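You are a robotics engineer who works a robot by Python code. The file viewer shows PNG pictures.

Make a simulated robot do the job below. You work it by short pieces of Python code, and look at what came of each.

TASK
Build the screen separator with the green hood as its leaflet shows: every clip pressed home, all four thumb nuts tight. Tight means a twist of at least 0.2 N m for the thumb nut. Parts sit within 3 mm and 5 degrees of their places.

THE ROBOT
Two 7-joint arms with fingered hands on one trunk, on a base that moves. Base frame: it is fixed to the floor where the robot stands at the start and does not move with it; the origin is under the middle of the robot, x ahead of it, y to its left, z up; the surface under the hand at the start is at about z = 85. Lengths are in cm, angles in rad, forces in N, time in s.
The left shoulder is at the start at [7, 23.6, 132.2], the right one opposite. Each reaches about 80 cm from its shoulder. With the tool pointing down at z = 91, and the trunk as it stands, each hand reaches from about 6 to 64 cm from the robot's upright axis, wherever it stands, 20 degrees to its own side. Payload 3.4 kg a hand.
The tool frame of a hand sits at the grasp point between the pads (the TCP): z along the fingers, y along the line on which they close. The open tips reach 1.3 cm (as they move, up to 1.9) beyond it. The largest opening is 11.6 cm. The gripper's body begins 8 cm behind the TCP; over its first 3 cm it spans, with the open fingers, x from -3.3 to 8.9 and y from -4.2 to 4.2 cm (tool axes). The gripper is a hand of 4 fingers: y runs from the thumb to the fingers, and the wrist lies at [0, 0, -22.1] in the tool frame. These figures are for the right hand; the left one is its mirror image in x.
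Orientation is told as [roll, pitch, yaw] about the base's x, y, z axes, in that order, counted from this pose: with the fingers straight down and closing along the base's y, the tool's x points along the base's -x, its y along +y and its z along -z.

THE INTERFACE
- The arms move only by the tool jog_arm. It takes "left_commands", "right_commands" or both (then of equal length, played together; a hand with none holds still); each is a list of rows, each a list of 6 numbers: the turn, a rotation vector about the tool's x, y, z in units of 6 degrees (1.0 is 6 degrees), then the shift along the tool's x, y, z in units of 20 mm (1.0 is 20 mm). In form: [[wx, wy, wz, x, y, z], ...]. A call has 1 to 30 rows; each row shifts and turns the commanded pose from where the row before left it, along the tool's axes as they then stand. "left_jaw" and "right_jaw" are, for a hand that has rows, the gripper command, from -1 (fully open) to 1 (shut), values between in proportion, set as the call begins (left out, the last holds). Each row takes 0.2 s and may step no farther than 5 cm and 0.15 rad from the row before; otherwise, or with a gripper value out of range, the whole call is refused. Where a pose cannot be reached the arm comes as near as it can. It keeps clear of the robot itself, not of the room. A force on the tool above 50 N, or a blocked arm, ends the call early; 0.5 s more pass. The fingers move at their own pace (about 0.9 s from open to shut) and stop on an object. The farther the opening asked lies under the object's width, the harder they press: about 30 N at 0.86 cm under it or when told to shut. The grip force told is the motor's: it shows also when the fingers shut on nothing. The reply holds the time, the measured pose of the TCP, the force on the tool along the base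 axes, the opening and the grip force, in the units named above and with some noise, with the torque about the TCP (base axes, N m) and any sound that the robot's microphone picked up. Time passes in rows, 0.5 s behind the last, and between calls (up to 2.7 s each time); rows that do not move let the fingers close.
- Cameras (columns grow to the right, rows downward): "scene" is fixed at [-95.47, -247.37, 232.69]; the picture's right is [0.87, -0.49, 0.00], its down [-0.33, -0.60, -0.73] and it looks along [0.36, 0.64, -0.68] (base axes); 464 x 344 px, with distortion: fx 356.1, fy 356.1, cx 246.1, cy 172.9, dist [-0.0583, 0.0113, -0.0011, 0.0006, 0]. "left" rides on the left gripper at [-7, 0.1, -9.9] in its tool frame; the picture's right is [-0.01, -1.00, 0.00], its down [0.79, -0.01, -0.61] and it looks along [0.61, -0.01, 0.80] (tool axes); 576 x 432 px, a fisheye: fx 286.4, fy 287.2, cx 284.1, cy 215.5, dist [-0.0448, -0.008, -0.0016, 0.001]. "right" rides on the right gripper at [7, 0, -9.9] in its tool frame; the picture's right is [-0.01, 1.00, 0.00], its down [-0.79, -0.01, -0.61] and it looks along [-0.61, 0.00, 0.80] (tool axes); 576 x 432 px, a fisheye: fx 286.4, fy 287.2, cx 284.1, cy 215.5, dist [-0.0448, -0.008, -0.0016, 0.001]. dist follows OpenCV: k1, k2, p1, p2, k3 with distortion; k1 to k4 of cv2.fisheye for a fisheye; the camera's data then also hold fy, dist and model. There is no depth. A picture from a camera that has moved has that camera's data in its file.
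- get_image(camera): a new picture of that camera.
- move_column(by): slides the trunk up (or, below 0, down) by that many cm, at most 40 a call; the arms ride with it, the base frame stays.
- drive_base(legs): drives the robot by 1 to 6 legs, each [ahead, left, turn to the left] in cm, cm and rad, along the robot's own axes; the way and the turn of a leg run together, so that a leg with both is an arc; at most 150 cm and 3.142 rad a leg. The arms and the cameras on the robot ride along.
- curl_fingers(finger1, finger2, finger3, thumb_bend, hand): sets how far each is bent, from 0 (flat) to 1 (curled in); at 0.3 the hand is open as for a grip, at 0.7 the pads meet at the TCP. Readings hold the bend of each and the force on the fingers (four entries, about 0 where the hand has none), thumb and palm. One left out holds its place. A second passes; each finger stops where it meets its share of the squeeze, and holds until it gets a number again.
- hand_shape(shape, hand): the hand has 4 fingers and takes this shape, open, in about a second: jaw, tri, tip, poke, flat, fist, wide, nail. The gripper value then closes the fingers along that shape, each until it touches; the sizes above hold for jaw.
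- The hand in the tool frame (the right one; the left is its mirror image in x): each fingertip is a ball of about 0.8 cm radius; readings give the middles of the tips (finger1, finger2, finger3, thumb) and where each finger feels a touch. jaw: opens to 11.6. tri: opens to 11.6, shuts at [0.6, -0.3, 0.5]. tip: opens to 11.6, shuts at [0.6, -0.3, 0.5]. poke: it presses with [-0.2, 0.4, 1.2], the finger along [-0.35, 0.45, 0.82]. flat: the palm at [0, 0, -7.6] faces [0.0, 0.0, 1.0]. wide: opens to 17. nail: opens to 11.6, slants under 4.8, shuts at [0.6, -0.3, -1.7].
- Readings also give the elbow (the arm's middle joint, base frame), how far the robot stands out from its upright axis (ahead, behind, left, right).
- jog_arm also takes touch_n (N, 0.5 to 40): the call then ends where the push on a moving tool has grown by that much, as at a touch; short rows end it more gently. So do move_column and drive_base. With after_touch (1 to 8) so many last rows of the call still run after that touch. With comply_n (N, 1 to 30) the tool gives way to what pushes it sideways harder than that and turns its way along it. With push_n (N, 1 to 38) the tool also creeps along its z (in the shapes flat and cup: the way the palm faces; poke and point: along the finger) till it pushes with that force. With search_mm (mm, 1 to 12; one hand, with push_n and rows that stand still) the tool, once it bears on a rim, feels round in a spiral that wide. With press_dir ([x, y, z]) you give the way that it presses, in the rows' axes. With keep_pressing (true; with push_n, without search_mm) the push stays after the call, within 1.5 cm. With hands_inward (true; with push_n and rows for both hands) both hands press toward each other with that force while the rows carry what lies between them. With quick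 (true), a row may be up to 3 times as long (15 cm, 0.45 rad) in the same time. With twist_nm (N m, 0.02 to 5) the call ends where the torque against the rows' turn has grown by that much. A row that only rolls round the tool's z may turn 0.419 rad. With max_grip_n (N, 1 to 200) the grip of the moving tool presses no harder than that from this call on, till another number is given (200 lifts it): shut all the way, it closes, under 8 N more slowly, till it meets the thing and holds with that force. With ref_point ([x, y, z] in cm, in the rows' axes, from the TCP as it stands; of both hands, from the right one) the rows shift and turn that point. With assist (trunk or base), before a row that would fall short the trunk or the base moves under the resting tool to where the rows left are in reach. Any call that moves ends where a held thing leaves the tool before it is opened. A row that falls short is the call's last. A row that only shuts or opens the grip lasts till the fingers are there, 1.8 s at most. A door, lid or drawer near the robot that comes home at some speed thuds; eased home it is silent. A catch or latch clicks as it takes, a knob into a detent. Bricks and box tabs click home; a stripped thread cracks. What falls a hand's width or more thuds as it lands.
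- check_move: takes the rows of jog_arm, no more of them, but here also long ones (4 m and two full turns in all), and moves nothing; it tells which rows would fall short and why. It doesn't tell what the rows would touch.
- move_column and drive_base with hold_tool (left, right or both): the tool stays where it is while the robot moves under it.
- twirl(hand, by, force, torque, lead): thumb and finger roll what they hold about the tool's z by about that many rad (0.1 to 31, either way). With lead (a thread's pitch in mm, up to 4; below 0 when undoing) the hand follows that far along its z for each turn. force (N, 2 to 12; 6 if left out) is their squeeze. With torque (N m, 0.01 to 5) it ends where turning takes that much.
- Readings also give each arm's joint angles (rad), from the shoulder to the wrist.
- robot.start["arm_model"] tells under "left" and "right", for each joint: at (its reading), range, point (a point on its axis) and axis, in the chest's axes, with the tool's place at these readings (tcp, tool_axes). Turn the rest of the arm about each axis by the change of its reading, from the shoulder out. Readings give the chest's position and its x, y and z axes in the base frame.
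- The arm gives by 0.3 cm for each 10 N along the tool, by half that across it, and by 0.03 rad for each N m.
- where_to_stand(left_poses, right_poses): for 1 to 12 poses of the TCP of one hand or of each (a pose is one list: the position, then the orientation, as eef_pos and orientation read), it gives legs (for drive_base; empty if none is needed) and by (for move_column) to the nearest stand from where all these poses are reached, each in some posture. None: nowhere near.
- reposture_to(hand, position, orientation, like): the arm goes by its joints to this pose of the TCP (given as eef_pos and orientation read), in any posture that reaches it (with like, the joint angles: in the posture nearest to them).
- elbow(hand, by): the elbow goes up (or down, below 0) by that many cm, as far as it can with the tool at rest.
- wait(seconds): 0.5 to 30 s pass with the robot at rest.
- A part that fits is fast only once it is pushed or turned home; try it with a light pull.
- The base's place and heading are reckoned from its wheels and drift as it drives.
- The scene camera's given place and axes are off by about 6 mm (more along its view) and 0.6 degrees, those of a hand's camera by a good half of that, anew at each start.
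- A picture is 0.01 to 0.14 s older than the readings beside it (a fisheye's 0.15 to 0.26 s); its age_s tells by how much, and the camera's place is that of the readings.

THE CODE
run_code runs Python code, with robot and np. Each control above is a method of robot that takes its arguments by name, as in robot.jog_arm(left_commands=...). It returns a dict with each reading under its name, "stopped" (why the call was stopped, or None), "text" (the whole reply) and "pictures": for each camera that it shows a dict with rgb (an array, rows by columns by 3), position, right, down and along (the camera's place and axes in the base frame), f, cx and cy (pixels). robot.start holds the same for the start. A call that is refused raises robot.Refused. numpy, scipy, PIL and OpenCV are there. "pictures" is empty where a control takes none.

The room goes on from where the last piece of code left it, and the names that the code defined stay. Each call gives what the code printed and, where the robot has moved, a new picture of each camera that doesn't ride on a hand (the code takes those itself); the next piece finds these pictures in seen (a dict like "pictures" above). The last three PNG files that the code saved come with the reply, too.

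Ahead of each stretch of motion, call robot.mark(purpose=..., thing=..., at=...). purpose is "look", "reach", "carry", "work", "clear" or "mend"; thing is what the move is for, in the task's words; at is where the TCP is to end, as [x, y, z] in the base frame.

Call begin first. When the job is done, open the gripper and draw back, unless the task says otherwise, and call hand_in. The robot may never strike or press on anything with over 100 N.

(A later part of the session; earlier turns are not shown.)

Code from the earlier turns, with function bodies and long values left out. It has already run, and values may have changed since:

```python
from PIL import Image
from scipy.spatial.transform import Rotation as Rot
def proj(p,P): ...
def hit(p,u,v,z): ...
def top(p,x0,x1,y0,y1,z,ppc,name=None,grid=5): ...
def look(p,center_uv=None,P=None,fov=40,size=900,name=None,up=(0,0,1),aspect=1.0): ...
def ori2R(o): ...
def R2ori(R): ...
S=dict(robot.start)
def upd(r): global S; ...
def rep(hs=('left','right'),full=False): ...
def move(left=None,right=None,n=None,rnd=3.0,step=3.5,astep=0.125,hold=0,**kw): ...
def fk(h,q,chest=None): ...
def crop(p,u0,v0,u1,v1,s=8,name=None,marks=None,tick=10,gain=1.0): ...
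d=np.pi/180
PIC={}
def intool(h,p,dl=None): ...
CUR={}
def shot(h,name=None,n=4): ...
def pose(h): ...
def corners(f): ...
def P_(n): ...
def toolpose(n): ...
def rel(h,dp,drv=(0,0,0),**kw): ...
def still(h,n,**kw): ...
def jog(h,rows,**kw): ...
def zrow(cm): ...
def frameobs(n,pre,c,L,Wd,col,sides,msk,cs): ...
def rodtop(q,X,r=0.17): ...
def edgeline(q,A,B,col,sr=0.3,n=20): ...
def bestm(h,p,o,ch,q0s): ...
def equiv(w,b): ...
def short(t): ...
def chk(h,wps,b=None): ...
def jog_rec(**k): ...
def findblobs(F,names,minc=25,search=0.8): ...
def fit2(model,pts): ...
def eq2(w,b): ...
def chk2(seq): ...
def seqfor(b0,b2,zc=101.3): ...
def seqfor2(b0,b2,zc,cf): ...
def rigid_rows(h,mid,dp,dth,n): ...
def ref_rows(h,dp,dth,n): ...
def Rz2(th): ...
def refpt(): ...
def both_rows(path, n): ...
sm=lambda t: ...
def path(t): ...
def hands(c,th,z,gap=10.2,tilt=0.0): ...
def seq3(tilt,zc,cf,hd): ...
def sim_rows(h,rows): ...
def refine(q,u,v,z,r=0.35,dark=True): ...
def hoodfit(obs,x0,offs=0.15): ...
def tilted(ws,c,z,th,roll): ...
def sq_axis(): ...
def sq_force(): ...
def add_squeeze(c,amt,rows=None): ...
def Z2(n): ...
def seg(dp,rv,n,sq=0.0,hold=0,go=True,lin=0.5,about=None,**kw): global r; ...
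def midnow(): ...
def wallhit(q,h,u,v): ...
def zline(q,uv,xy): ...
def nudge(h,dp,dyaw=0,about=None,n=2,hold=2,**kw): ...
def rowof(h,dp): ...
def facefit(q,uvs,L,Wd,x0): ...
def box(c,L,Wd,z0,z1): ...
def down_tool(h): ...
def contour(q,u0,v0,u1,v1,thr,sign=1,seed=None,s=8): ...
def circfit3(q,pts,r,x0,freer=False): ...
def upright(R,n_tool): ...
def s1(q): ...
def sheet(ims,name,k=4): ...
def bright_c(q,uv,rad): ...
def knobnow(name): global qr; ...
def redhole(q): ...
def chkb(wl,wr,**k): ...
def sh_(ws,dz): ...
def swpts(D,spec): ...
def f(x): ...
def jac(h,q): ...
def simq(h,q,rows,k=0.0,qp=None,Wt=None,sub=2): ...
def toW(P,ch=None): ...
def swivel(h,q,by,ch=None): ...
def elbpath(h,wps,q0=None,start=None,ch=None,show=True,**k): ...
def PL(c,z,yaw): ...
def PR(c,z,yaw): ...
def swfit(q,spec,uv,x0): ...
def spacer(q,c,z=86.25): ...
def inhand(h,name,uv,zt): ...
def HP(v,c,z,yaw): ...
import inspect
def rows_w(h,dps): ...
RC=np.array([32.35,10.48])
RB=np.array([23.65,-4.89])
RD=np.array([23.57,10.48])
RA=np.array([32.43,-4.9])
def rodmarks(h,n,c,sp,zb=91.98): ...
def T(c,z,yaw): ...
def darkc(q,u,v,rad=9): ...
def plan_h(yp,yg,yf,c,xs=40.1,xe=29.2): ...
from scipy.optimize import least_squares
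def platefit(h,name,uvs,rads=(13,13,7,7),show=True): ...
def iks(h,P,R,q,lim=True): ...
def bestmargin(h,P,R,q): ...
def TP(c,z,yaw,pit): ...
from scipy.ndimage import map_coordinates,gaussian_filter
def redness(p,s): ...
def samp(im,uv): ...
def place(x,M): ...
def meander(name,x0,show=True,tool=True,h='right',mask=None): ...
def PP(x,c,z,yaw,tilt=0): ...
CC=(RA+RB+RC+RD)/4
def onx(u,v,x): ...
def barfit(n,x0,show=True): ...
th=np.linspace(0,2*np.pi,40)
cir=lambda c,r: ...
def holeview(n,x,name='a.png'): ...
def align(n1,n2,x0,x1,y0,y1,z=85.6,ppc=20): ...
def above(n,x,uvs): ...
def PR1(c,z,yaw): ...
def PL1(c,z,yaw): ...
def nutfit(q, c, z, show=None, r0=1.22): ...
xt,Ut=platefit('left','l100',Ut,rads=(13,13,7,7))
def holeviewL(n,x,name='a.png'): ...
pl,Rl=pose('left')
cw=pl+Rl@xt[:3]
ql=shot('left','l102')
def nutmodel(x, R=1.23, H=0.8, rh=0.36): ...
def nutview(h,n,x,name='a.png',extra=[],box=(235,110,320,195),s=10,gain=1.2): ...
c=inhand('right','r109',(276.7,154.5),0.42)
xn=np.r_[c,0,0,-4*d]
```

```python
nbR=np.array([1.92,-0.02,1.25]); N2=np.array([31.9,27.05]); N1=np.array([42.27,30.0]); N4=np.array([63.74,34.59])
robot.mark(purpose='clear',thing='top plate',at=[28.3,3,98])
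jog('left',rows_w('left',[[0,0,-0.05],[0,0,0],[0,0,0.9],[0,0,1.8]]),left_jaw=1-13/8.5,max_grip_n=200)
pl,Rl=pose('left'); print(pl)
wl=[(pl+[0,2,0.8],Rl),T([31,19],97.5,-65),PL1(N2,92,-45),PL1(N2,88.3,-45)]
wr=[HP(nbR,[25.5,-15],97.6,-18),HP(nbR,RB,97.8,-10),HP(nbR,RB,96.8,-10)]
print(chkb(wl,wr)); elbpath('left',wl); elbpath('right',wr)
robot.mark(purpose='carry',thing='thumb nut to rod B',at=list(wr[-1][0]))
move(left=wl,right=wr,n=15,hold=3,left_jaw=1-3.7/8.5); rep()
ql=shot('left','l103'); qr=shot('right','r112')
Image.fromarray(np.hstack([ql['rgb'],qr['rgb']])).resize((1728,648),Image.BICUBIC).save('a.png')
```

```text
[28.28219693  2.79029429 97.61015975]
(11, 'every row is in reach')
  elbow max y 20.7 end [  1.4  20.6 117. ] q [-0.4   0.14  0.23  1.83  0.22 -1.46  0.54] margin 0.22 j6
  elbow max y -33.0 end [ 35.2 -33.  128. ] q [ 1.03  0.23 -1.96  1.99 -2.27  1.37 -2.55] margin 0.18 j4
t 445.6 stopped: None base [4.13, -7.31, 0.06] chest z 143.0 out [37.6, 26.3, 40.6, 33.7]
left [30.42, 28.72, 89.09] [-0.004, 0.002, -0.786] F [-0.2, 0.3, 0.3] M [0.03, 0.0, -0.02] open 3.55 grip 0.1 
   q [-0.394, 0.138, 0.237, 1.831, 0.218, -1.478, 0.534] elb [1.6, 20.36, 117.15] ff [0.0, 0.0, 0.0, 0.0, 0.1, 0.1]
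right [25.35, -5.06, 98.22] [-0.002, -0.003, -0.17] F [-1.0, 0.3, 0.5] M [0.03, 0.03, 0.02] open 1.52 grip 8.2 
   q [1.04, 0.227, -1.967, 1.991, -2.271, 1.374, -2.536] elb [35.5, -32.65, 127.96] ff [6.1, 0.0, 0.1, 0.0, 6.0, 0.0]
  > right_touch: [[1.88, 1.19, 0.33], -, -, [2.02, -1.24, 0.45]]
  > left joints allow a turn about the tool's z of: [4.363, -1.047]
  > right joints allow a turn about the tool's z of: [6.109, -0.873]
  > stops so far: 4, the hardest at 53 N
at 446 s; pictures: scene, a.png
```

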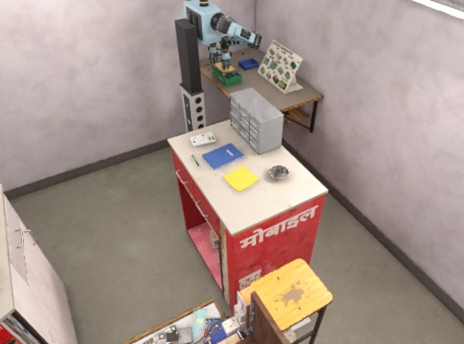

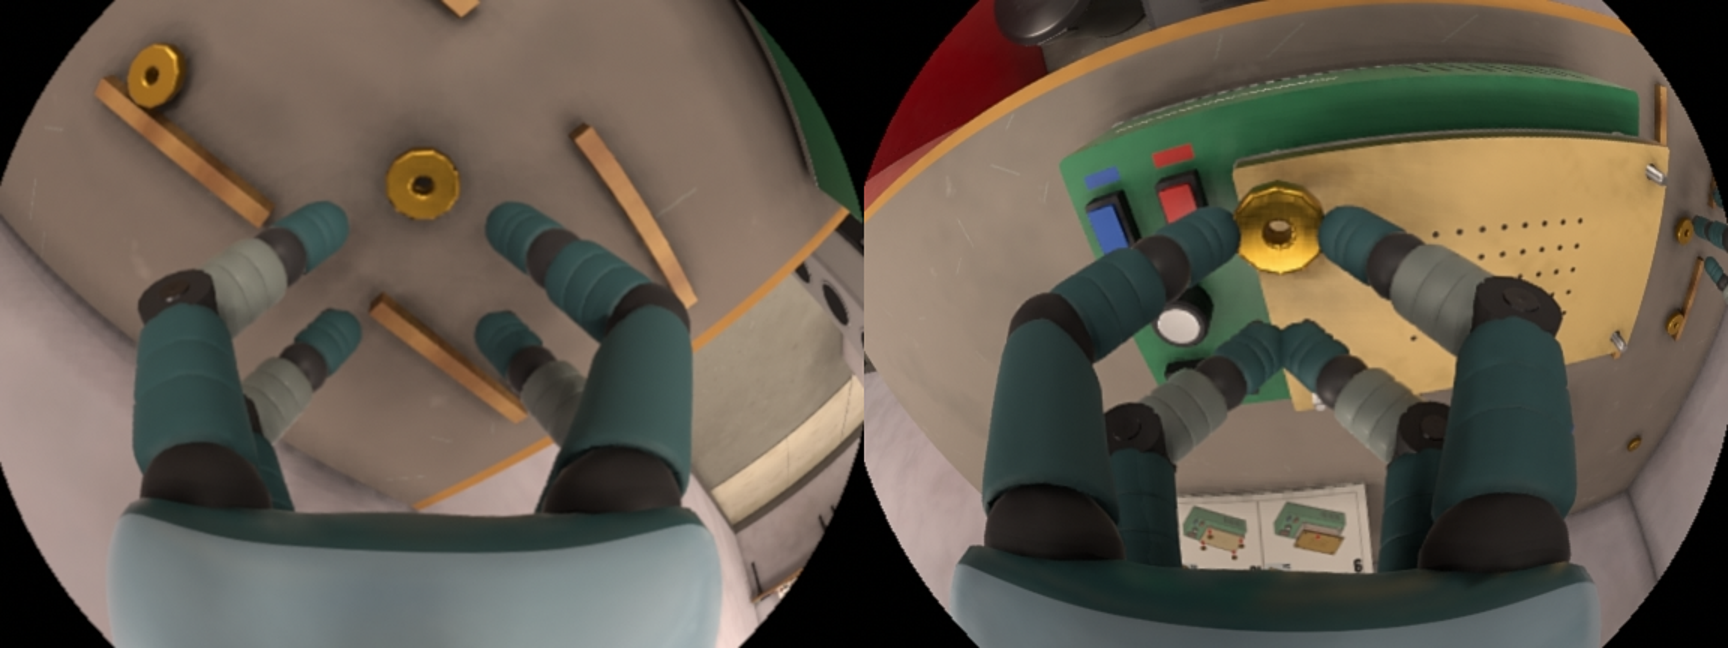

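```python
qt=intool('left',PIC['l98'][2]); x98,_=platefit('left','l98',[(162.6,19.7),(399.9,19.5),(210.4,293.3),(349.7,295.1)],rads=(13,13,7,7),show=False)
D=[]
for i in range(9):
    for j in range(5):
        m=np.array([(i-4)*0.9,(j-2)*1.12,0]); uv=proj(qt,place(x98,m[None]))[0]; c,_=darkc(PIC['l98'][2],*uv,rad=5)
        r_=least_squares(lambda s:proj(qt,place(x98,np.array([[s[0],s[1],0]])))[0]-c,m[:2]); D.append(r_.x)
D=np.array(D).reshape(9,5,2); print(D[:,:,0].mean(1).round(3),D[:,:,1].mean(0).round(3))
DOT=np.array([[(j-2)*1.12,(i-4)*0.9,0] for i in range(9) for j in range(5)])
ZP=94.52
def outline(c=CC,yaw=0.004,z=None):
    z=z or ZP; P=np.array([[-5.6,-8.92],[5.6,-8.92],[5.6,8.92],[-5.6,8.92],[-5.6,-8.92]]); P=np.vstack([np.linspace(P[i],P[i+1],20) for i in range(4)])
    return np.c_[P@np.array([[np.cos(yaw),np.sin(yaw)],[-np.sin(yaw),np.cos(yaw)]])+c,np.full(len(P),z)]
def asmview(n,box,s,c=None,name='a.png',z=None):
    c=CC if c is None else c
    q=P_(n); mk=[outline(c,z=z)]+[cir([*(r+c-CC),95.78],0.2) for r in (RA,RB,RC,RD)]+[p_ for p_ in DOT+[c[0],c[1],z or ZP]]
    return crop(q,*box,s=s,marks=mk,name=name)
asmview('r112',(230,70,550,290),4.5); tp,tR=toolpose('r112'); print(tp+tR@nbR)
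```

```text
[-3.59  -2.69  -1.789 -0.889  0.01   0.911  1.812  2.711  3.609] [-2.241 -1.12   0.004  1.126  2.249]
[23.475322   -4.76639707 96.9238736 ]
at 446 s; pictures: a.png
```

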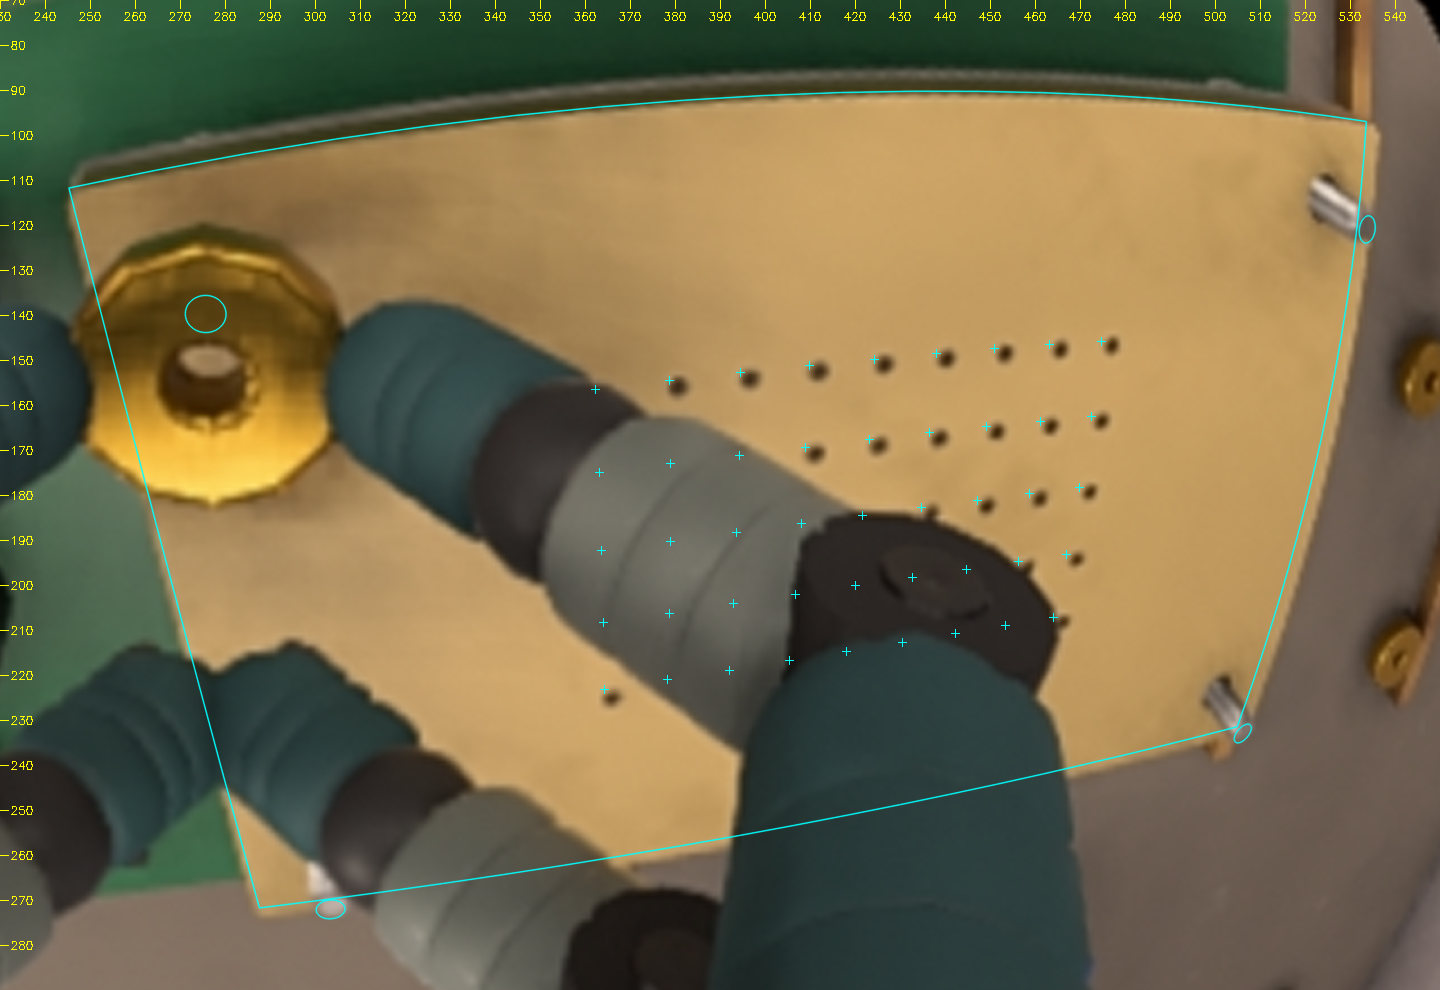

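```python
def plateW(x,P):
    c,s=np.cos(x[3]),np.sin(x[3]); return np.c_[P[:,0]*c-P[:,1]*s+x[0],P[:,0]*s+P[:,1]*c+x[1],P[:,2]+x[2]]
def topfit(n,x0,show=True,fixz=False,ret=False):
    q=P_(n); im=q['rgb'].astype(float); yel=(im[...,0]+im[...,1]*0.0-im[...,2])/(im.sum(2)+20); lum=gaussian_filter(im.mean(2),0.5); x=np.array(x0,float)
    istan=lambda uv:(samp(gaussian_filter(yel,0.7),uv)>0.11)&(samp(lum,uv)>70)&(samp(im[...,0]-im[...,1],uv)<70)
    for it in range(3):
        dots=[];edges=[]
        for P in DOT:
            uv=proj(q,plateW(x,P[None]))[0]
            if not(8<uv[0]<568 and 8<uv[1]<330): continue
            ring=uv+5*np.c_[np.cos(th[::3]),np.sin(th[::3])]
            if not istan(ring).all(): continue
            c,r_=darkc(q,*uv,rad=5)
            if samp(lum,c[None])[0]<0.7*np.median(samp(lum,ring)) and r_<4: dots.append((P,c))
        for (a,b,nn) in (([-5.6,-8.92],[5.6,-8.92],[0,-1]),([5.6,-8.92],[5.6,8.92],[1,0]),([5.6,8.92],[-5.6,8.92],[0,1]),([-5.6,8.92],[-5.6,-8.92],[-1,0])):
            for P in np.linspace(a,b,30)[1:-1]:
                t=np.linspace(-0.45,0.45,37); L=np.c_[P+np.outer(t,nn),0*t]; uv=proj(q,plateW(x,L))
                if uv.min()<3 or uv[:,0].max()>572 or uv[:,1].max()>330 or np.linalg.norm(uv[0]-uv[-1])<7: continue
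                if not istan(uv[:6]).all(): continue
                v=samp(gaussian_filter(im[...,0]-0.6*im[...,2],0.4),uv); g=-np.gradient(v); k=g.argmax()
                if k<7 or k>29 or v[:5].mean()-v[k+6]<25: continue
                w=np.clip(g[k-4:k+5]-0.3*g[k],0,None); t0=(w*t[k-4:k+5]).sum()/w.sum()
                edges.append((np.r_[P,0],np.array(nn,float),proj(q,plateW(x,np.r_[P+t0*np.array(nn),0][None]))[0]))
        def f(y):
            xx=np.r_[y[:2],x0[2],y[2]] if fixz else y; r_=[(proj(q,plateW(xx,P[None]))[0]-c)*1.5 for P,c in dots]
            for P,nn,uv in edges:
                e=proj(q,plateW(xx,np.array([P,P+[0.1*nn[1],0.1*nn[0],0]]))); tt=(e[1]-e[0])/np.linalg.norm(e[1]-e[0]); r_.append([0.6*np.cross(np.r_[tt,0],np.r_[uv-e[0],0])[2]])
            return np.concatenate(r_)
        r_=least_squares(f,x[[0,1,3]] if fixz else x,loss='soft_l1',f_scale=0.4); x=np.r_[r_.x[:2],x0[2],r_.x[2]] if fixz else r_.x
    if show: print(n,'plate',x.round(3),'dots',len(dots),'edges',len(edges),'med res',np.median(np.abs(r_.fun)).round(2))
    return x
xp=topfit('r112',[28.03,2.83,94.65,0.004])
HOLE=np.array([[4.4,-7.69,0],[-4.4,-7.69,0],[4.4,7.69,0],[-4.4,7.69,0]]); print(plateW(xp,HOLE).round(2))
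topfit('l102',[28.1,2.8,94.6,0.004]); print(plateW(topfit('l102',[28.1,2.8,94.6,0.004],show=False),HOLE).round(2))
q=P_('r112'); print(hit(q,303,271.3,95.78),hit(q,303,271.3,95.9))
a=crop(q,285,250,325,285,s=14); b=crop(q,505,100,545,135,s=14); Image.fromarray(np.hstack([a,b])).save('a.png')
```

```text
r112 plate [27.952  2.814 94.784  0.005] dots 19 edges 79 med res 0.16
[[32.39 -4.86 94.78]
 [23.59 -4.9  94.78]
 [32.31 10.52 94.78]
 [23.52 10.48 94.78]]
l102 plate [28.113  2.792 94.622  0.004] dots 45 edges 71 med res 0.08
[[32.54 -4.88 94.62]
 [23.74 -4.91 94.62]
 [32.49 10.5  94.62]
 [23.69 10.47 94.62]]
[32.36054006 -4.91332734 95.78      ] [32.22368947 -4.90005088 95.9       ]
at 446 s; pictures: a.png
```

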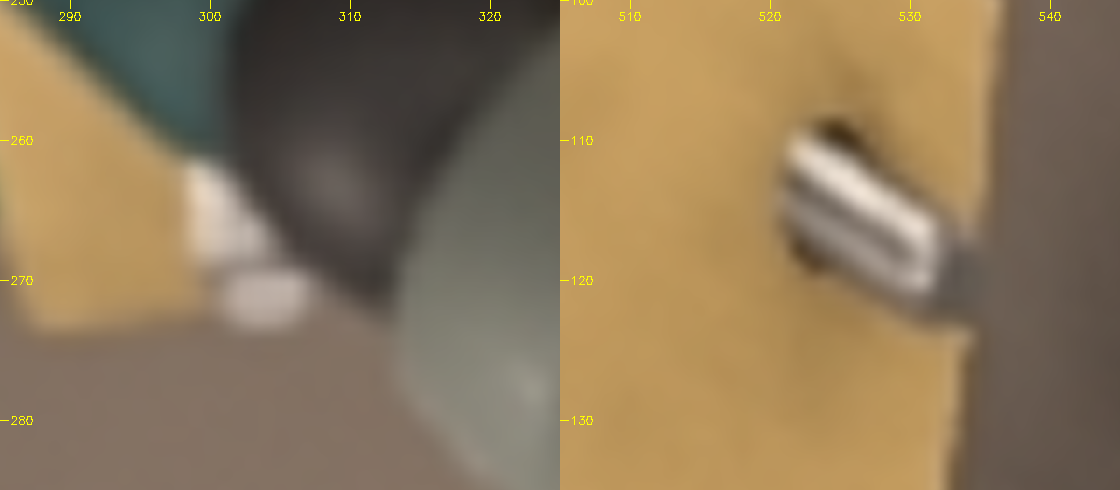

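```python
q=P_('l103'); u=darkc(q,282,123,9)[0]; N2m=hit(q,*u,85.88); print(u,N2m); u=darkc(q,101,50,7)[0]; print('N1',hit(q,*u,85.88))
a=top(q,N2m[0]-2,N2m[0]+2,N2m[1]-2,N2m[1]+2,85.88,130,grid=1); b=top(q,39.5,45.5,27.5,33.5,85.88,520/6,grid=1)
Image.fromarray(np.hstack([a[:519],b[:519]])).save('a.png')
```

```text
[281.97137405 123.08998092] [31.85109546 26.95828572 85.88      ]
N1 [42.1041169  30.01183546 85.88      ]
at 446 s; pictures: a.png
```

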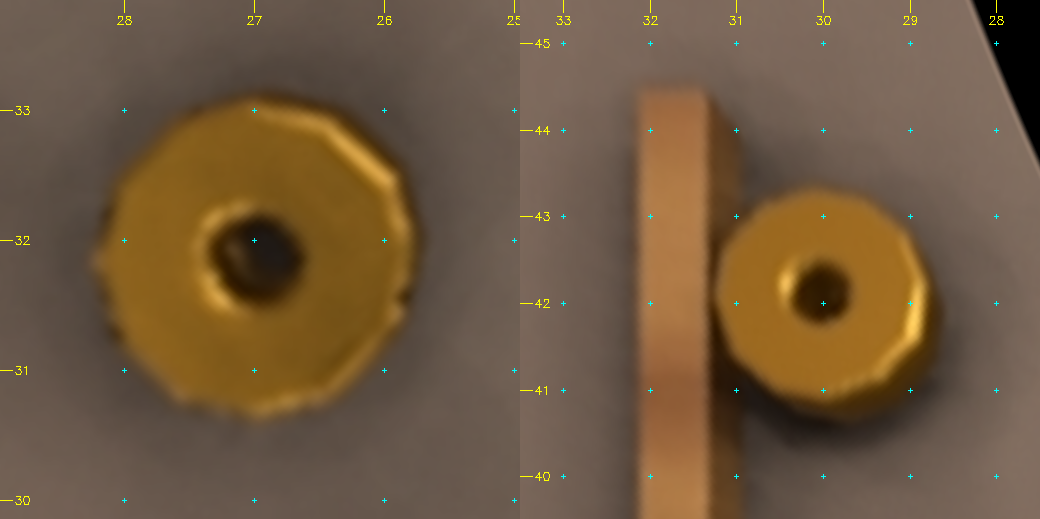

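```python
N2=np.array([31.87,27.0]); N1=np.array([42.13,30.02])
robot.mark(purpose='reach',thing='second thumb nut',at=list(PL1(N2,86.05,-45)[0]))
move(left=[PL1(N2,87.2,-45),PL1(N2,86.05,-45)],right=[HP(nbR,[23.56,-4.9],96.55,-10),HP(nbR,[23.56,-4.9],96.1,-10)],n=5,rnd=0.2,hold=3); rep()
ql=shot('left','l104'); qr=shot('right','r113')
def nutpos(h,n,nb,k,x0=None):
    global xp
    xp=topfit(n,xp if x0 is None else x0); tp,tR=toolpose(n); b=tp+tR@nb; hl=plateW(xp,HOLE)[k]; print('  nut bottom',b.round(2),'minus hole',(b-hl).round(2)); return b-hl
e=nutpos('right','r113',nbR,1)
a=crop(ql,220,95,345,215,s=5); b=crop(qr,220,95,345,215,s=5); Image.fromarray(np.hstack([a,b])).save('a.png')
```

```text
t 447.3 stopped: None base [4.13, -7.31, 0.06] chest z 143.0 out [37.4, 26.3, 40.2, 33.7]
left [30.64, 28.29, 86.65] [0.004, -0.004, -0.786] F [-0.2, 0.5, 0.2] M [-0.02, 0.0, -0.01] open 3.55 grip 0.0 
   q [-0.379, 0.127, 0.22, 1.742, 0.201, -1.391, 0.531] elb [1.9, 20.16, 117.01] ff [0.0, 0.0, 0.0, 0.0, 0.1, 0.1]
right [25.64, -5.37, 97.31] [-0.001, -0.003, -0.17] F [0.4, 0.4, -0.7] M [-0.01, 0.0, 0.02] open 1.52 grip 7.5 
   q [1.031, 0.232, -1.981, 1.969, -2.285, 1.349, -2.546] elb [35.25, -33.05, 127.89] ff [6.0, 0.0, 0.0, 0.1, 5.9, 0.0]
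  > right_touch: [[1.81, 1.16, 0.41], -, -, [2.05, -1.23, 0.36]]
  > left joints allow a turn about the tool's z of: [4.363, -1.047]
  > right joints allow a turn about the tool's z of: [6.109, -0.873]
  > stops so far: 4, the hardest at 53 N
r113 plate [27.973  2.76  94.846  0.006] dots 21 edges 65 med res 0.19
  nut bottom [23.68 -5.06 96.03] minus hole [ 0.06 -0.1   1.19]
at 447 s; pictures: scene, a.png
```

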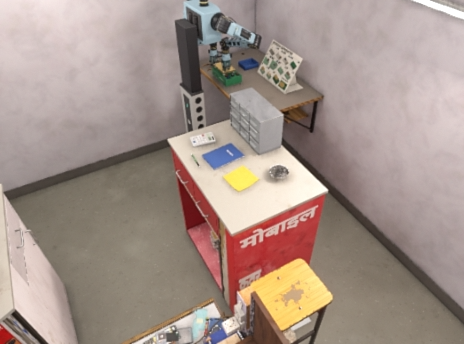

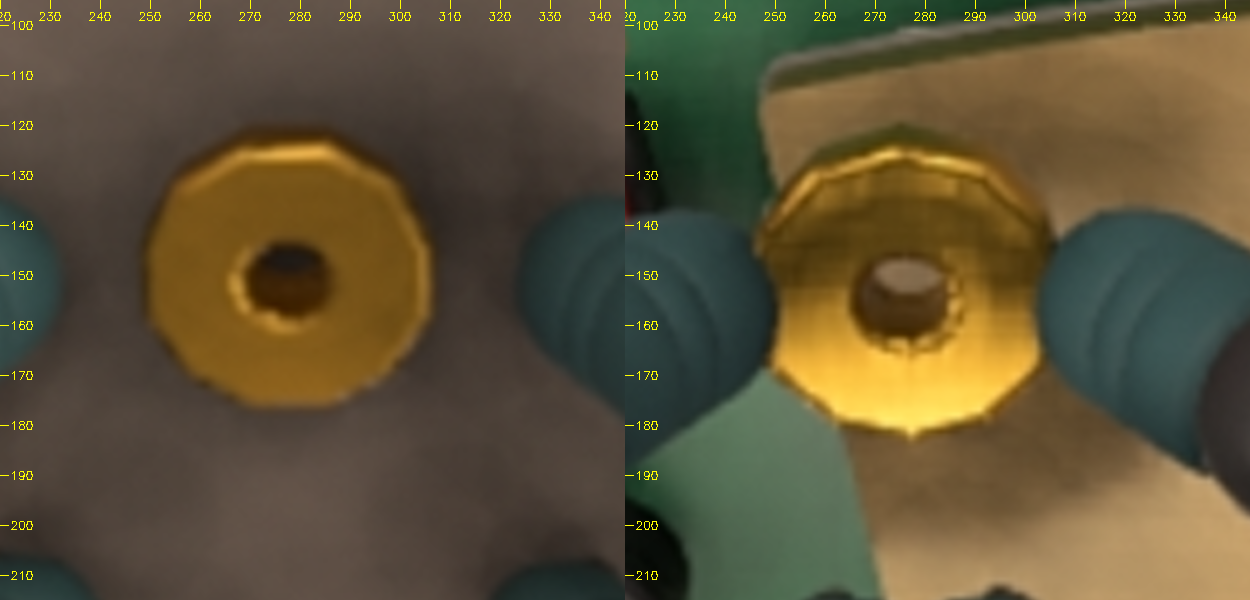

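```python
still('left',3,push_n=3); still('left',4,push_n=3,left_jaw=1,max_grip_n=8); rep(('left',))
robot.mark(purpose='carry',thing='thumb nut onto rod B',at=[25.55,-5.3,96.7])
jog('right',rows_w('right',[[-0.06,0.05,-0.08]]+[[0,0,-0.1]]*8),touch_n=2.5); rep(('right',))
qr=shot('right','r114'); ql=shot('left','l105'); e=nutpos('right','r114',nbR,1)
a=crop(ql,220,95,345,215,s=5); b=crop(qr,220,95,345,215,s=5); Image.fromarray(np.hstack([a,b])).save('a.png')
```

```text
t 449.6 stopped: None base [4.13, -7.31, 0.06] chest z 143.0 out [37.4, 26.3, 39.3, 33.7]
left [30.72, 28.32, 86.38] [0.005, -0.004, -0.788] F [1.2, 0.5, 3.0] M [0.07, 0.04, -0.02] open 1.48 grip 3.0 
   q [-0.375, 0.127, 0.218, 1.737, 0.199, -1.388, 0.531] elb [1.96, 20.34, 116.77] ff [0.4, 3.7, 0.1, 0.1, 0.5, 0.1]
  > left_touch: [[-1.82, 1.08, 0.59], [1.85, 0.62, 1.3], -, [-1.98, -1.31, 0.42]]
  > right_touch: [[1.81, 1.06, 0.4], -, -, [1.98, -1.21, 0.41]]
  > left joints allow a turn about the tool's z of: [4.363, -1.047]
  > stops so far: 4, the hardest at 53 N
t 451.7 stopped: None base [4.13, -7.31, 0.06] chest z 143.0 out [37.2, 26.3, 39.3, 33.4]
right [25.6, -5.2, 96.48] [-0.002, -0.003, -0.17] F [-1.2, 0.4, 0.9] M [0.01, 0.01, 0.0] open 1.54 grip 8.3 
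   q [1.021, 0.222, -1.99, 1.941, -2.292, 1.335, -2.553] elb [35.11, -32.7, 127.63] ff [7.0, 0.1, 0.0, 0.0, 7.0, 0.0]
  > left_touch: [[-1.83, 1.09, 0.37], -, -, [-1.87, -1.28, 0.45]]
  > right_touch: [[1.85, 1.11, 0.43], -, -, [1.97, -1.13, 0.42]]
  > right joints allow a turn about the tool's z of: [6.109, -0.873]
  > stops so far: 4, the hardest at 53 N
r114 plate [27.904  2.767 94.667  0.006] dots 19 edges 65 med res 0.23
  nut bottom [23.63 -4.89 95.2 ] minus hole [0.08 0.06 0.53]
at 452 s; pictures: scene, a.png
```

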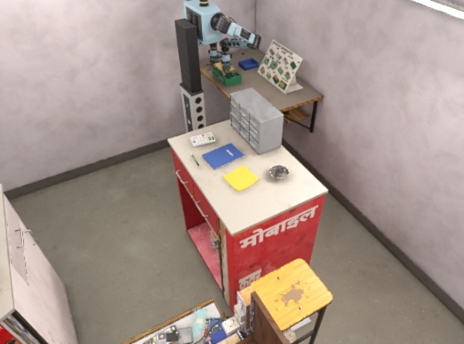

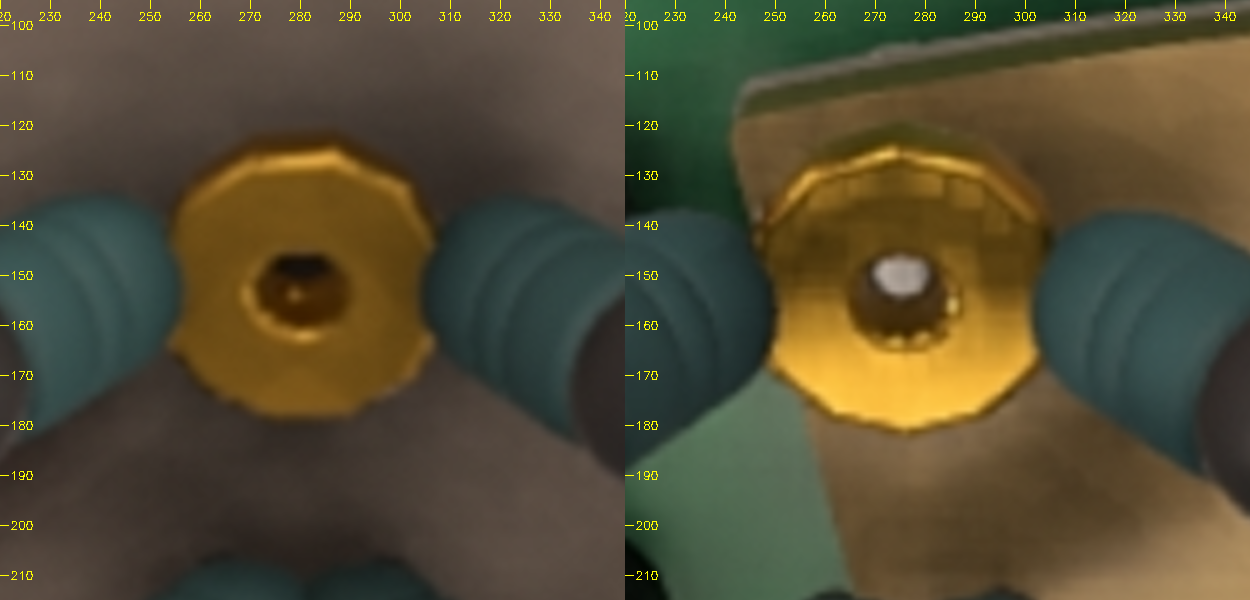

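```python
robot.mark(purpose='work',thing='thumb nut on rod B',at=[25.55,-5.2,96.2])
jog('right',rows_w('right',[[-0.03,0.0,-0.08]]+[[0,0,-0.08]]*7),touch_n=3); rep(('right',))
qr=shot('right','r115'); e=nutpos('right','r115',nbR,1)
nutview('right','r115',np.r_[1.92,-0.02,0.42,0,0,0],s=8);
```

```text
t 453.0 stopped: stopped in row 4 (right hand): the force on the tool changed by as much as was asked; the commanded pose now lies on the row's line, as far along as the tool got base [4.13, -7.31, 0.06] chest z 142.99 out [37.2, 26.3, 39.3, 33.4]
right [25.62, -5.22, 96.47] [-0.002, -0.001, -0.17] F [-2.3, -0.5, 1.2] M [-0.05, 0.06, 0.03] open 1.54 grip 8.3 
   q [1.021, 0.222, -1.99, 1.941, -2.29, 1.333, -2.555] elb [35.11, -32.7, 127.63] ff [6.9, 0.0, 0.0, 0.0, 6.9, 0.1]
  > left_touch: [[-1.8, 1.05, 0.38], -, -, [-1.92, -1.29, 0.4]]
  > right_touch: [[1.83, 1.09, 0.38], -, -, [1.97, -1.21, 0.34]]
  > right joints allow a turn about the tool's z of: [6.109, -0.873]
  > stops so far: 4, the hardest at 53 N
  > stopped in row 4 (right hand): the force on the tool changed by as much as was asked; the commanded pose now lies on the row's line, as far along as the tool got
r115 plate [27.942  2.774 94.769  0.005] dots 19 edges 64 med res 0.18
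  nut bottom [23.65 -4.91 95.19] minus hole [0.07 0.03 0.42]
at 453 s; pictures: scene, a.png
```

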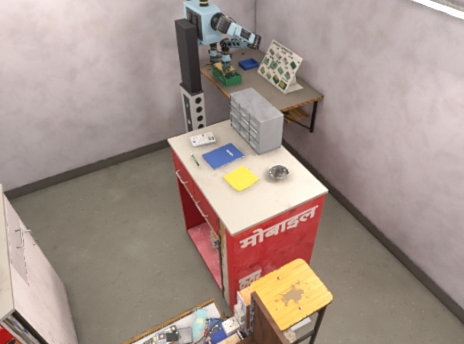

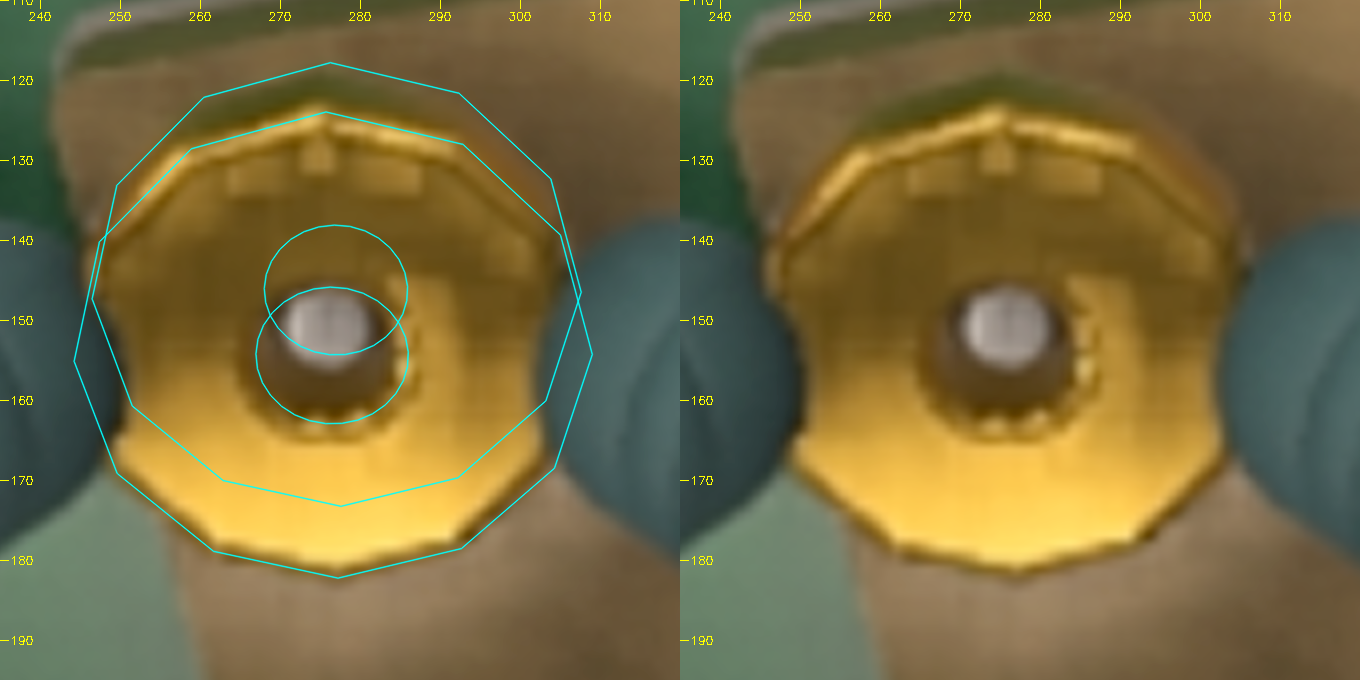

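```python
p0,R0=pose('right'); q0=np.array(S['right_joint angles'])
upd(robot.twirl(hand='right',by=0.2,force=6)); rep(('right',)); print(S['right_fingertips'])
p1,R1=pose('right'); print('dTCP',(p1-p0).round(2),'rot',Rot.from_matrix(R0.T@R1).as_rotvec().round(3),'dnut',((p1+R1@nbR)-(p0+R0@nbR)).round(2),'dq',(np.array(S['right_joint angles'])-q0).round(3))
qr=shot('right','r116'); e=nutpos('right','r116',nbR,1)
nutview('right','r116',np.r_[1.92,-0.02,0.42,0,0,0],s=8);
```

```text
t 458.4 stopped: None base [4.13, -7.31, 0.06] chest z 142.97 out [37.4, 26.3, 39.2, 33.4]
right [25.59, -5.25, 96.43] [-0.001, 0.001, -0.376] F [0.0, -0.3, -0.3] M [0.0, -0.01, 0.06] open 2.28 grip 0.1 
   q [1.031, 0.22, -2.0, 1.943, -2.285, 1.321, -2.342] elb [35.2, -32.43, 128.02] ff [0.0, 0.1, 0.0, 0.1, 0.8, 0.0]
  > left_touch: [[-1.78, 0.97, 0.33], -, -, [-1.91, -1.33, 0.44]]
  > right_touch: [-, -, -, [1.96, -1.62, 0.41]]
  > stops so far: 4, the hardest at 53 N
  > fingers rolled: 0.209
  > strokes: 1
[[1.91, 1.81, 0.37], [-1.92, 0.93, 0.45], [-1.94, -0.99, 0.38], [1.89, -2.28, 0.43]]
dTCP [ 0.05 -0.04  0.01] rot [-0.     0.003  0.292] dnut [0.21 0.49 0.01] dq [ 0.01  -0.002 -0.01   0.002  0.005 -0.012  0.213]
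r116 plate [27.558  2.595 94.804 -0.081] dots 26 edges 34 med res 0.27
  nut bottom [23.86 -4.42 95.2 ] minus hole [1.31 0.29 0.4 ]
at 458 s; pictures: scene, a.png
```

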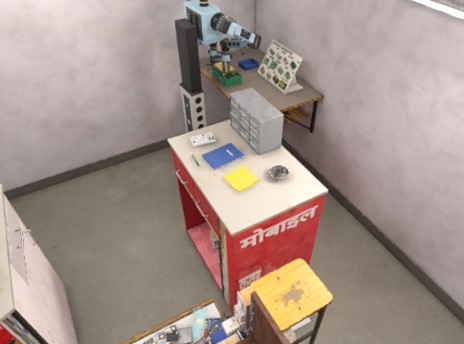

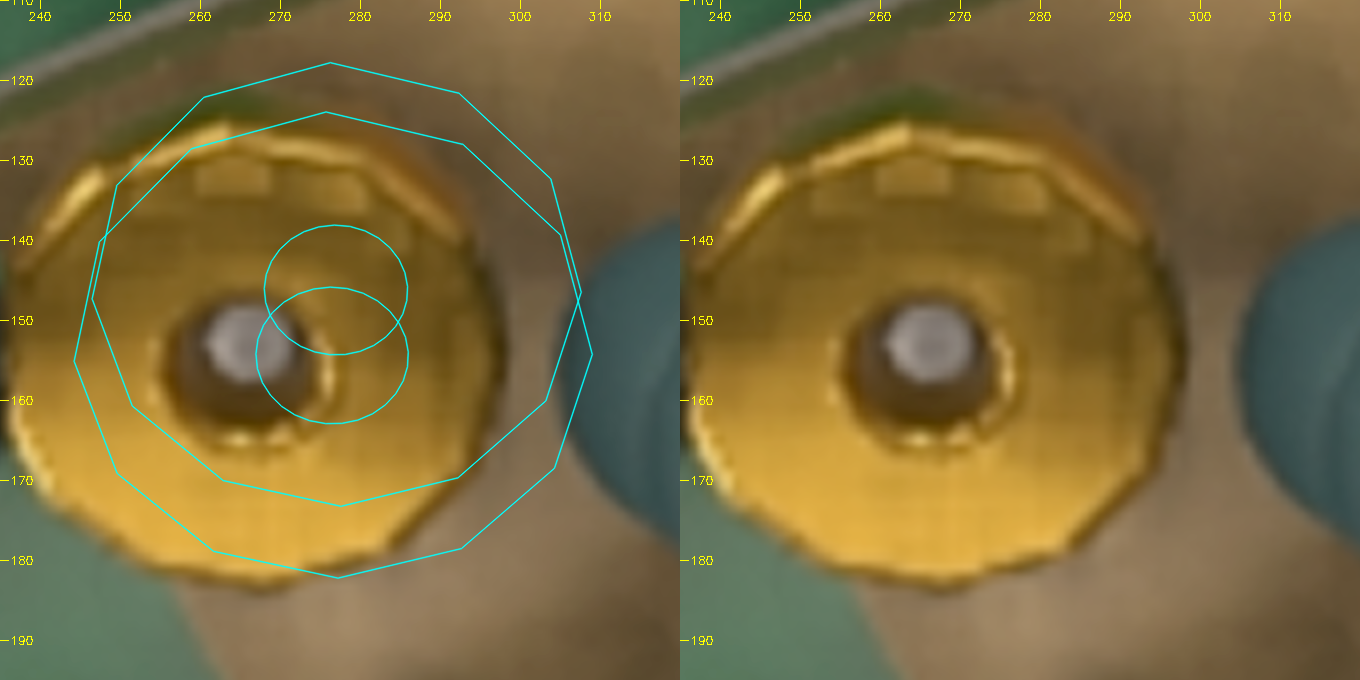

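```python
p=robot.get_image(camera='right')['pictures']['right']; print({k:(np.round(v,3).tolist() if k!='rgb' and not isinstance(v,str) else '') for k,v in p.items()})
print(R2ori(pose('right')[1]), R2ori(fk('right',np.array(S['right_joint angles']))[1]))
```

```text
{'position': [19.16, -2.65, 106.42], 'right': [0.377, 0.926, -0.0], 'down': [0.737, -0.3, 0.605], 'along': [0.56, -0.229, -0.796], 'f': 286.4, 'cx': 284.1, 'cy': 215.5, 'fy': 287.2, 'dist': [-0.045, -0.008, -0.002, 0.001], 'model': '', 'age_s': 0.256, 'rgb': ''}
[ 0.00022143  0.00062425 -0.29172615] [ 0.00533702 -0.0020457  -0.20609304]
at 458 s; pictures: none, as the robot has not moved
```

```python
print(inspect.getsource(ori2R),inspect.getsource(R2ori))
R0=np.diag([-1.,1,-1])
import types,builtins
used={}
for k,f in list(globals().items()):
    if isinstance(f,types.FunctionType) and f.__globals__ is globals():
        def names(c):
            s=set(c.co_names)
            for cc in c.co_consts:
                if isinstance(cc,types.CodeType): s|=names(cc)
            return s
        for nme in names(f.__code__):
            if nme in globals() and not isinstance(globals()[nme],(types.FunctionType,types.ModuleType,type)): used.setdefault(nme,[]).append(k)
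for k,v in used.items(): print(k,v[:6])
CUR.pop('right'); CUR.pop('left',None); qr=shot('right','r116'); print(R2ori(pose('right')[1])); xp=np.array([27.95,2.78,94.75,0.005]); e=nutpos('right','r116',nbR,1)
```

```text
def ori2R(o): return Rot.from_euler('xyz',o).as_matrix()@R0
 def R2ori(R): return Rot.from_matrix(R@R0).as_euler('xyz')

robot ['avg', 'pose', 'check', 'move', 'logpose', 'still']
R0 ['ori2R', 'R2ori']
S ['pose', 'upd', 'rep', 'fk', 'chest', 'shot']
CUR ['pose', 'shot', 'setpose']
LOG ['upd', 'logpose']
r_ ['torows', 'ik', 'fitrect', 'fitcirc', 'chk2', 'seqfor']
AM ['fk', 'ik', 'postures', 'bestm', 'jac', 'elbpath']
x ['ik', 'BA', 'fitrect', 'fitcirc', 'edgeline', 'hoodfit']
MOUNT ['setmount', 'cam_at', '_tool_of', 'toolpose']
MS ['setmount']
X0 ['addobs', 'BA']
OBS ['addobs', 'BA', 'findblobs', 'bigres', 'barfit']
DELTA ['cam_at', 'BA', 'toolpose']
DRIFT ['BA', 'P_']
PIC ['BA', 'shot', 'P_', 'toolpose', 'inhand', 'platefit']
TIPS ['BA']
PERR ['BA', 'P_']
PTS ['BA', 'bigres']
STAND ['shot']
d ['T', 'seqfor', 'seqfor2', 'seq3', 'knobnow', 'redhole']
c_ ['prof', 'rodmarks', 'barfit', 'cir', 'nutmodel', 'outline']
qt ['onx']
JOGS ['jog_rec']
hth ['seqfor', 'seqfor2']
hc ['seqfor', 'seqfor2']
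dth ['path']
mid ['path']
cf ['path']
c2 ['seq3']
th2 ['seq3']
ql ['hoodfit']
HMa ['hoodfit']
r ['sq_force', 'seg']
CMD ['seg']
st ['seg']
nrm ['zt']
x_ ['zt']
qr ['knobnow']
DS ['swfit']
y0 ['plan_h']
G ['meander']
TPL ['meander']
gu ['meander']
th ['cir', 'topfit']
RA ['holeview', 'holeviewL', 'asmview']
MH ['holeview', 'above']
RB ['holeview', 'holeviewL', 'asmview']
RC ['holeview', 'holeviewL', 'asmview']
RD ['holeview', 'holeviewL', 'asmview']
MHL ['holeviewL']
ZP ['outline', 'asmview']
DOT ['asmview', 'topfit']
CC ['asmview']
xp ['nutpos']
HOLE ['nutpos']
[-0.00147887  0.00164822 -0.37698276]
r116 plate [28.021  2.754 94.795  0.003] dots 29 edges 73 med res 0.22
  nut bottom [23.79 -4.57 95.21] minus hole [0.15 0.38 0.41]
at 458 s; pictures: none, as the robot has not moved
```

```python
cn=inhand('right','r116',(265.3,156.4),0.42); print(cn)
try: print(robot.check_move(right_commands=[[0,0,2.9,0,0,0]]*19,ref_point=[1.9,0,0.5])['text'][:400])
except Exception as e: print('ERR',e)
def strokeE(h,ang,px):
    p,R=pose(h); c=p+R@[px,0,0]; w=[]
    for a in np.linspace(0,ang,int(abs(ang)/0.3)+2)[1:]:
        Rn=R@Rot.from_rotvec([0,0,a]).as_matrix(); w.append((c-Rn@[px,0,0],Rn))
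    return w
q_,E=elbpath('right',strokeE('right',5.6,1.9),rnd=0.01); print(E[::6].round(0).tolist())
```

```text
[ 1.8564979  -0.44335005  0.42      ]
every row is in reach
right fingertips at the last pose, as now bent (base frame): [[23.6, -2.8, 96.0], [27.5, -3.1, 96.0], [27.7, -5.0, 96.0], [24.1, -6.8, 96.0]]
  elbow max y -26.6 end [  4.8 -26.6 116.8] q [-0.33 -0.08 -0.84  1.9  -3.44  1.72  2.07] margin -0.58 j5
[[35.0, -33.0, 128.0], [33.0, -35.0, 125.0], [29.0, -36.0, 122.0], [25.0, -36.0, 119.0], [21.0, -35.0, 117.0], [16.0, -33.0, 116.0], [12.0, -31.0, 116.0], [8.0, -28.0, 116.0]]
at 458 s; pictures: scene
```

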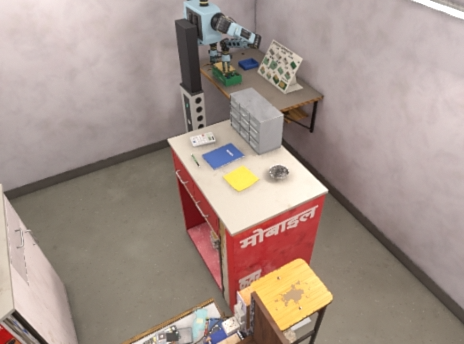

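```python
robot.mark(purpose='work',thing='thumb nut on rod B',at=S['right_eef_pos'])
jog('right',[[0,0,0,-0.02,-0.21,0]]+[[0.]*6]*2,right_jaw=1,max_grip_n=9); rep(('right',)); print(S['right_fingertips'])
jog('right',[[0,0,1.5,0,0,0]]+[[0,0,2.9,0,0,0]]*9+[[0,0,1.5,0,0,0]],ref_point=[1.9,0,0.5],push_n=2.5,twist_nm=0.15); rep(('right',)); print(S['right_fingertips'])
qr=shot('right','r117'); e=nutpos('right','r117',nbR,1)
nutview('right','r117',np.r_[1.92,-0.02,0.42,0,0,0],s=8); Image.fromarray(qr['rgb']).resize((1152,864),Image.BICUBIC).save('b.png')
```

```text
t 459.5 stopped: None base [4.13, -7.31, 0.06] chest z 142.78 out [37.4, 26.3, 39.3, 33.6]
right [25.52, -5.52, 96.35] [0.001, 0.001, -0.376] F [1.6, 3.9, 0.1] M [0.01, 0.0, -0.03] open 1.59 grip 9.1 
   q [1.033, 0.23, -2.005, 1.955, -2.292, 1.318, -2.337] elb [35.45, -33.25, 128.0] ff [8.4, 0.1, 0.0, 0.0, 4.9, 0.0]
  > left_touch: [[-1.7, 1.03, 0.42], -, -, [-1.84, -1.34, 0.31]]
  > right_touch: [[1.79, 0.97, 0.44], -, -, [2.03, -1.4, 0.38]]
  > right joints allow a turn about the tool's z of: [5.934, -1.047]
  > stops so far: 4, the hardest at 53 N
[[1.84, 1.63, 0.4], [-1.84, 0.47, 0.4], [-1.94, -0.65, 0.39], [1.85, -1.89, 0.34]]
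Traceback (most recent call last):
  File "code306", line 3, in <module>
    jog('right',[[0,0,1.5,0,0,0]]+[[0,0,2.9,0,0,0]]*9+[[0,0,1.5,0,0,0]],ref_point=[1.9,0,0.5],push_n=2.5,twist_nm=0.15); rep(('right',)); print(S['right_fingertips'])
    ~~~^^^^^^^^^^^^^^^^^^^^^^^^^^^^^^^^^^^^^^^^^^^^^^^^^^^^^^^^^^^^^^^^^^^^^^^^^^^^^^^^^^^^^^^^^^^^^^^^^^^^^^^^^^^^^^^^
  File "code42", line 2, in jog
    def jog(h,rows,**kw): return upd(robot.jog_arm(**{h+'_commands':[[float(x) for x in r] for r in rows]},**kw))
                                     ~~~~~~~~~~~~~^^^^^^^^^^^^^^^^^^^^^^^^^^^^^^^^^^^^^^^^^^^^^^^^^^^^^^^^^^^^^^
  File "code95", line 6, in jog_rec
    r=_jog(**k); JOGS.append((pre,k,{h:r[h+'_joint angles'] for h in ('left','right')},r['chest position'])); return r
Refused: row 1 steps farther than a row can; nothing moved
at 460 s; pictures: scene
```

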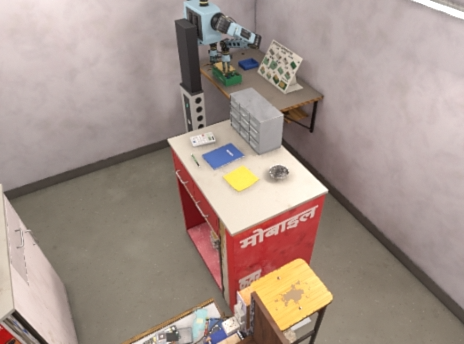

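```python
qr=shot('right','r117')
def nutc(h,n,zt=0.42,u0=None):
    p=PIC[n][2]; im=p['rgb'].astype(float); u0=u0 or ((276,154) if h=='right' else (280,153))
    return im
nutview('right','r117',np.r_[1.9,-0.2,0.42,0,0,0],s=8);
```

```text
at 460 s; pictures: a.png
```

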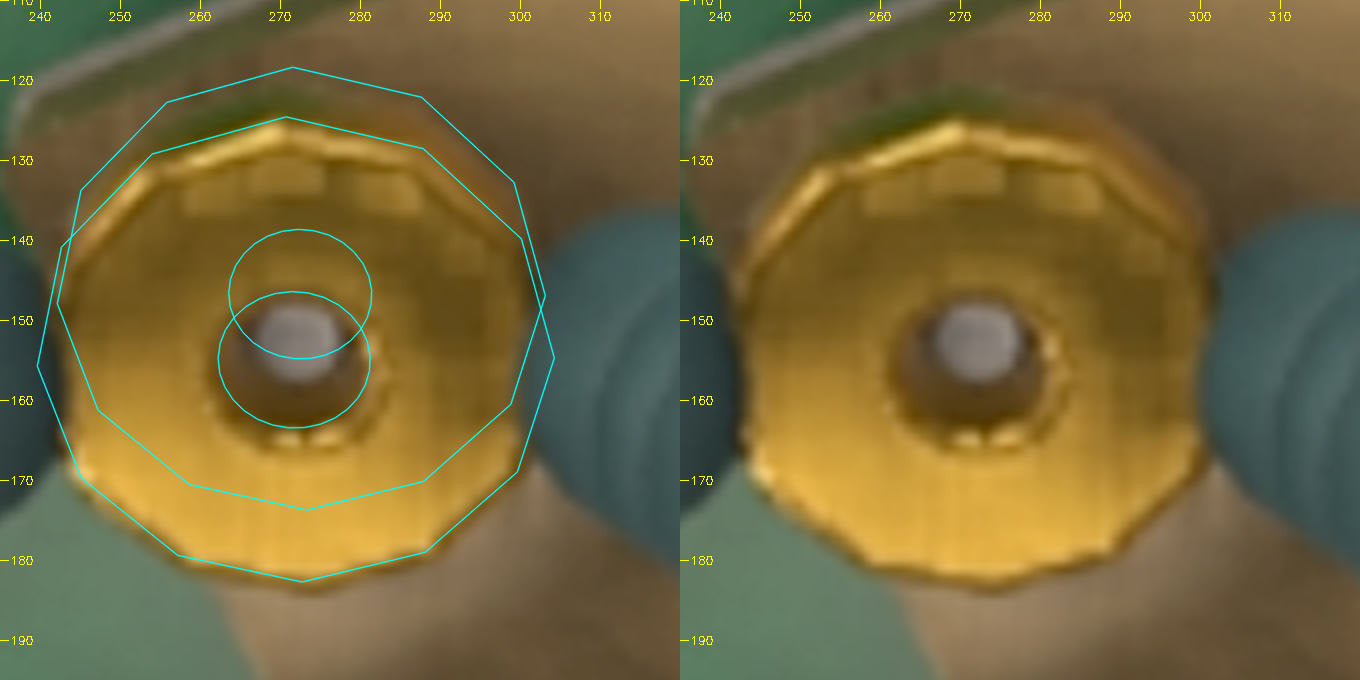

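```python
U6=6*d
rows=[[0,0,0.12/U6,0,0.04,0.04]]+[[0,0,0.26/U6,0,0,0.003]]*11+[[0,0,0.12/U6,0,0,0]]+[[0.]*6]*2
jog('right',rows,ref_point=[1.85,-0.17,0.5],quick=True,twist_nm=0.25); rep(('right',)); print(S['right_fingertips'])
qr=shot('right','r118'); e=nutpos('right','r118',nbR,1)
nutview('right','r118',np.r_[1.85,-0.2,0.42,0,0,0],s=8); Image.fromarray(qr['rgb']).resize((1152,864),Image.BICUBIC).save('b.png')
```

```text
t 463.1 stopped: None base [4.13, -7.31, 0.06] chest z 142.9 out [35.8, 26.3, 39.2, 34.0]
right [21.89, -4.52, 96.26] [0.002, -0.004, 2.812] F [-1.8, -0.4, 0.6] M [0.02, 0.0, -0.02] open 1.56 grip 9.6 
   q [0.559, 0.286, -1.688, 1.967, -2.616, 1.607, 0.539] elb [26.6, -34.51, 119.86] ff [6.7, 0.1, 0.0, 0.0, 5.8, 0.0]
  > left_touch: [[-1.85, 1.06, 0.43], -, -, [-1.88, -1.22, 0.41]]
  > right_touch: [[1.79, 0.95, 0.38], -, -, [1.83, -1.48, 0.36]]
  > right joints allow a turn about the tool's z of: [2.618, -4.363]
  > stops so far: 4, the hardest at 53 N
[[1.89, 1.42, 0.39], [-1.85, 0.48, 0.55], [-1.95, -0.55, 0.45], [1.81, -1.99, 0.41]]
r118 plate [27.972  2.744 94.825  0.004] dots 45 edges 34 med res 0.14
  nut bottom [23.63 -5.25 95.08] minus hole [ 0.02 -0.28  0.25]
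at 463 s; pictures: scene, a.png, b.png
```

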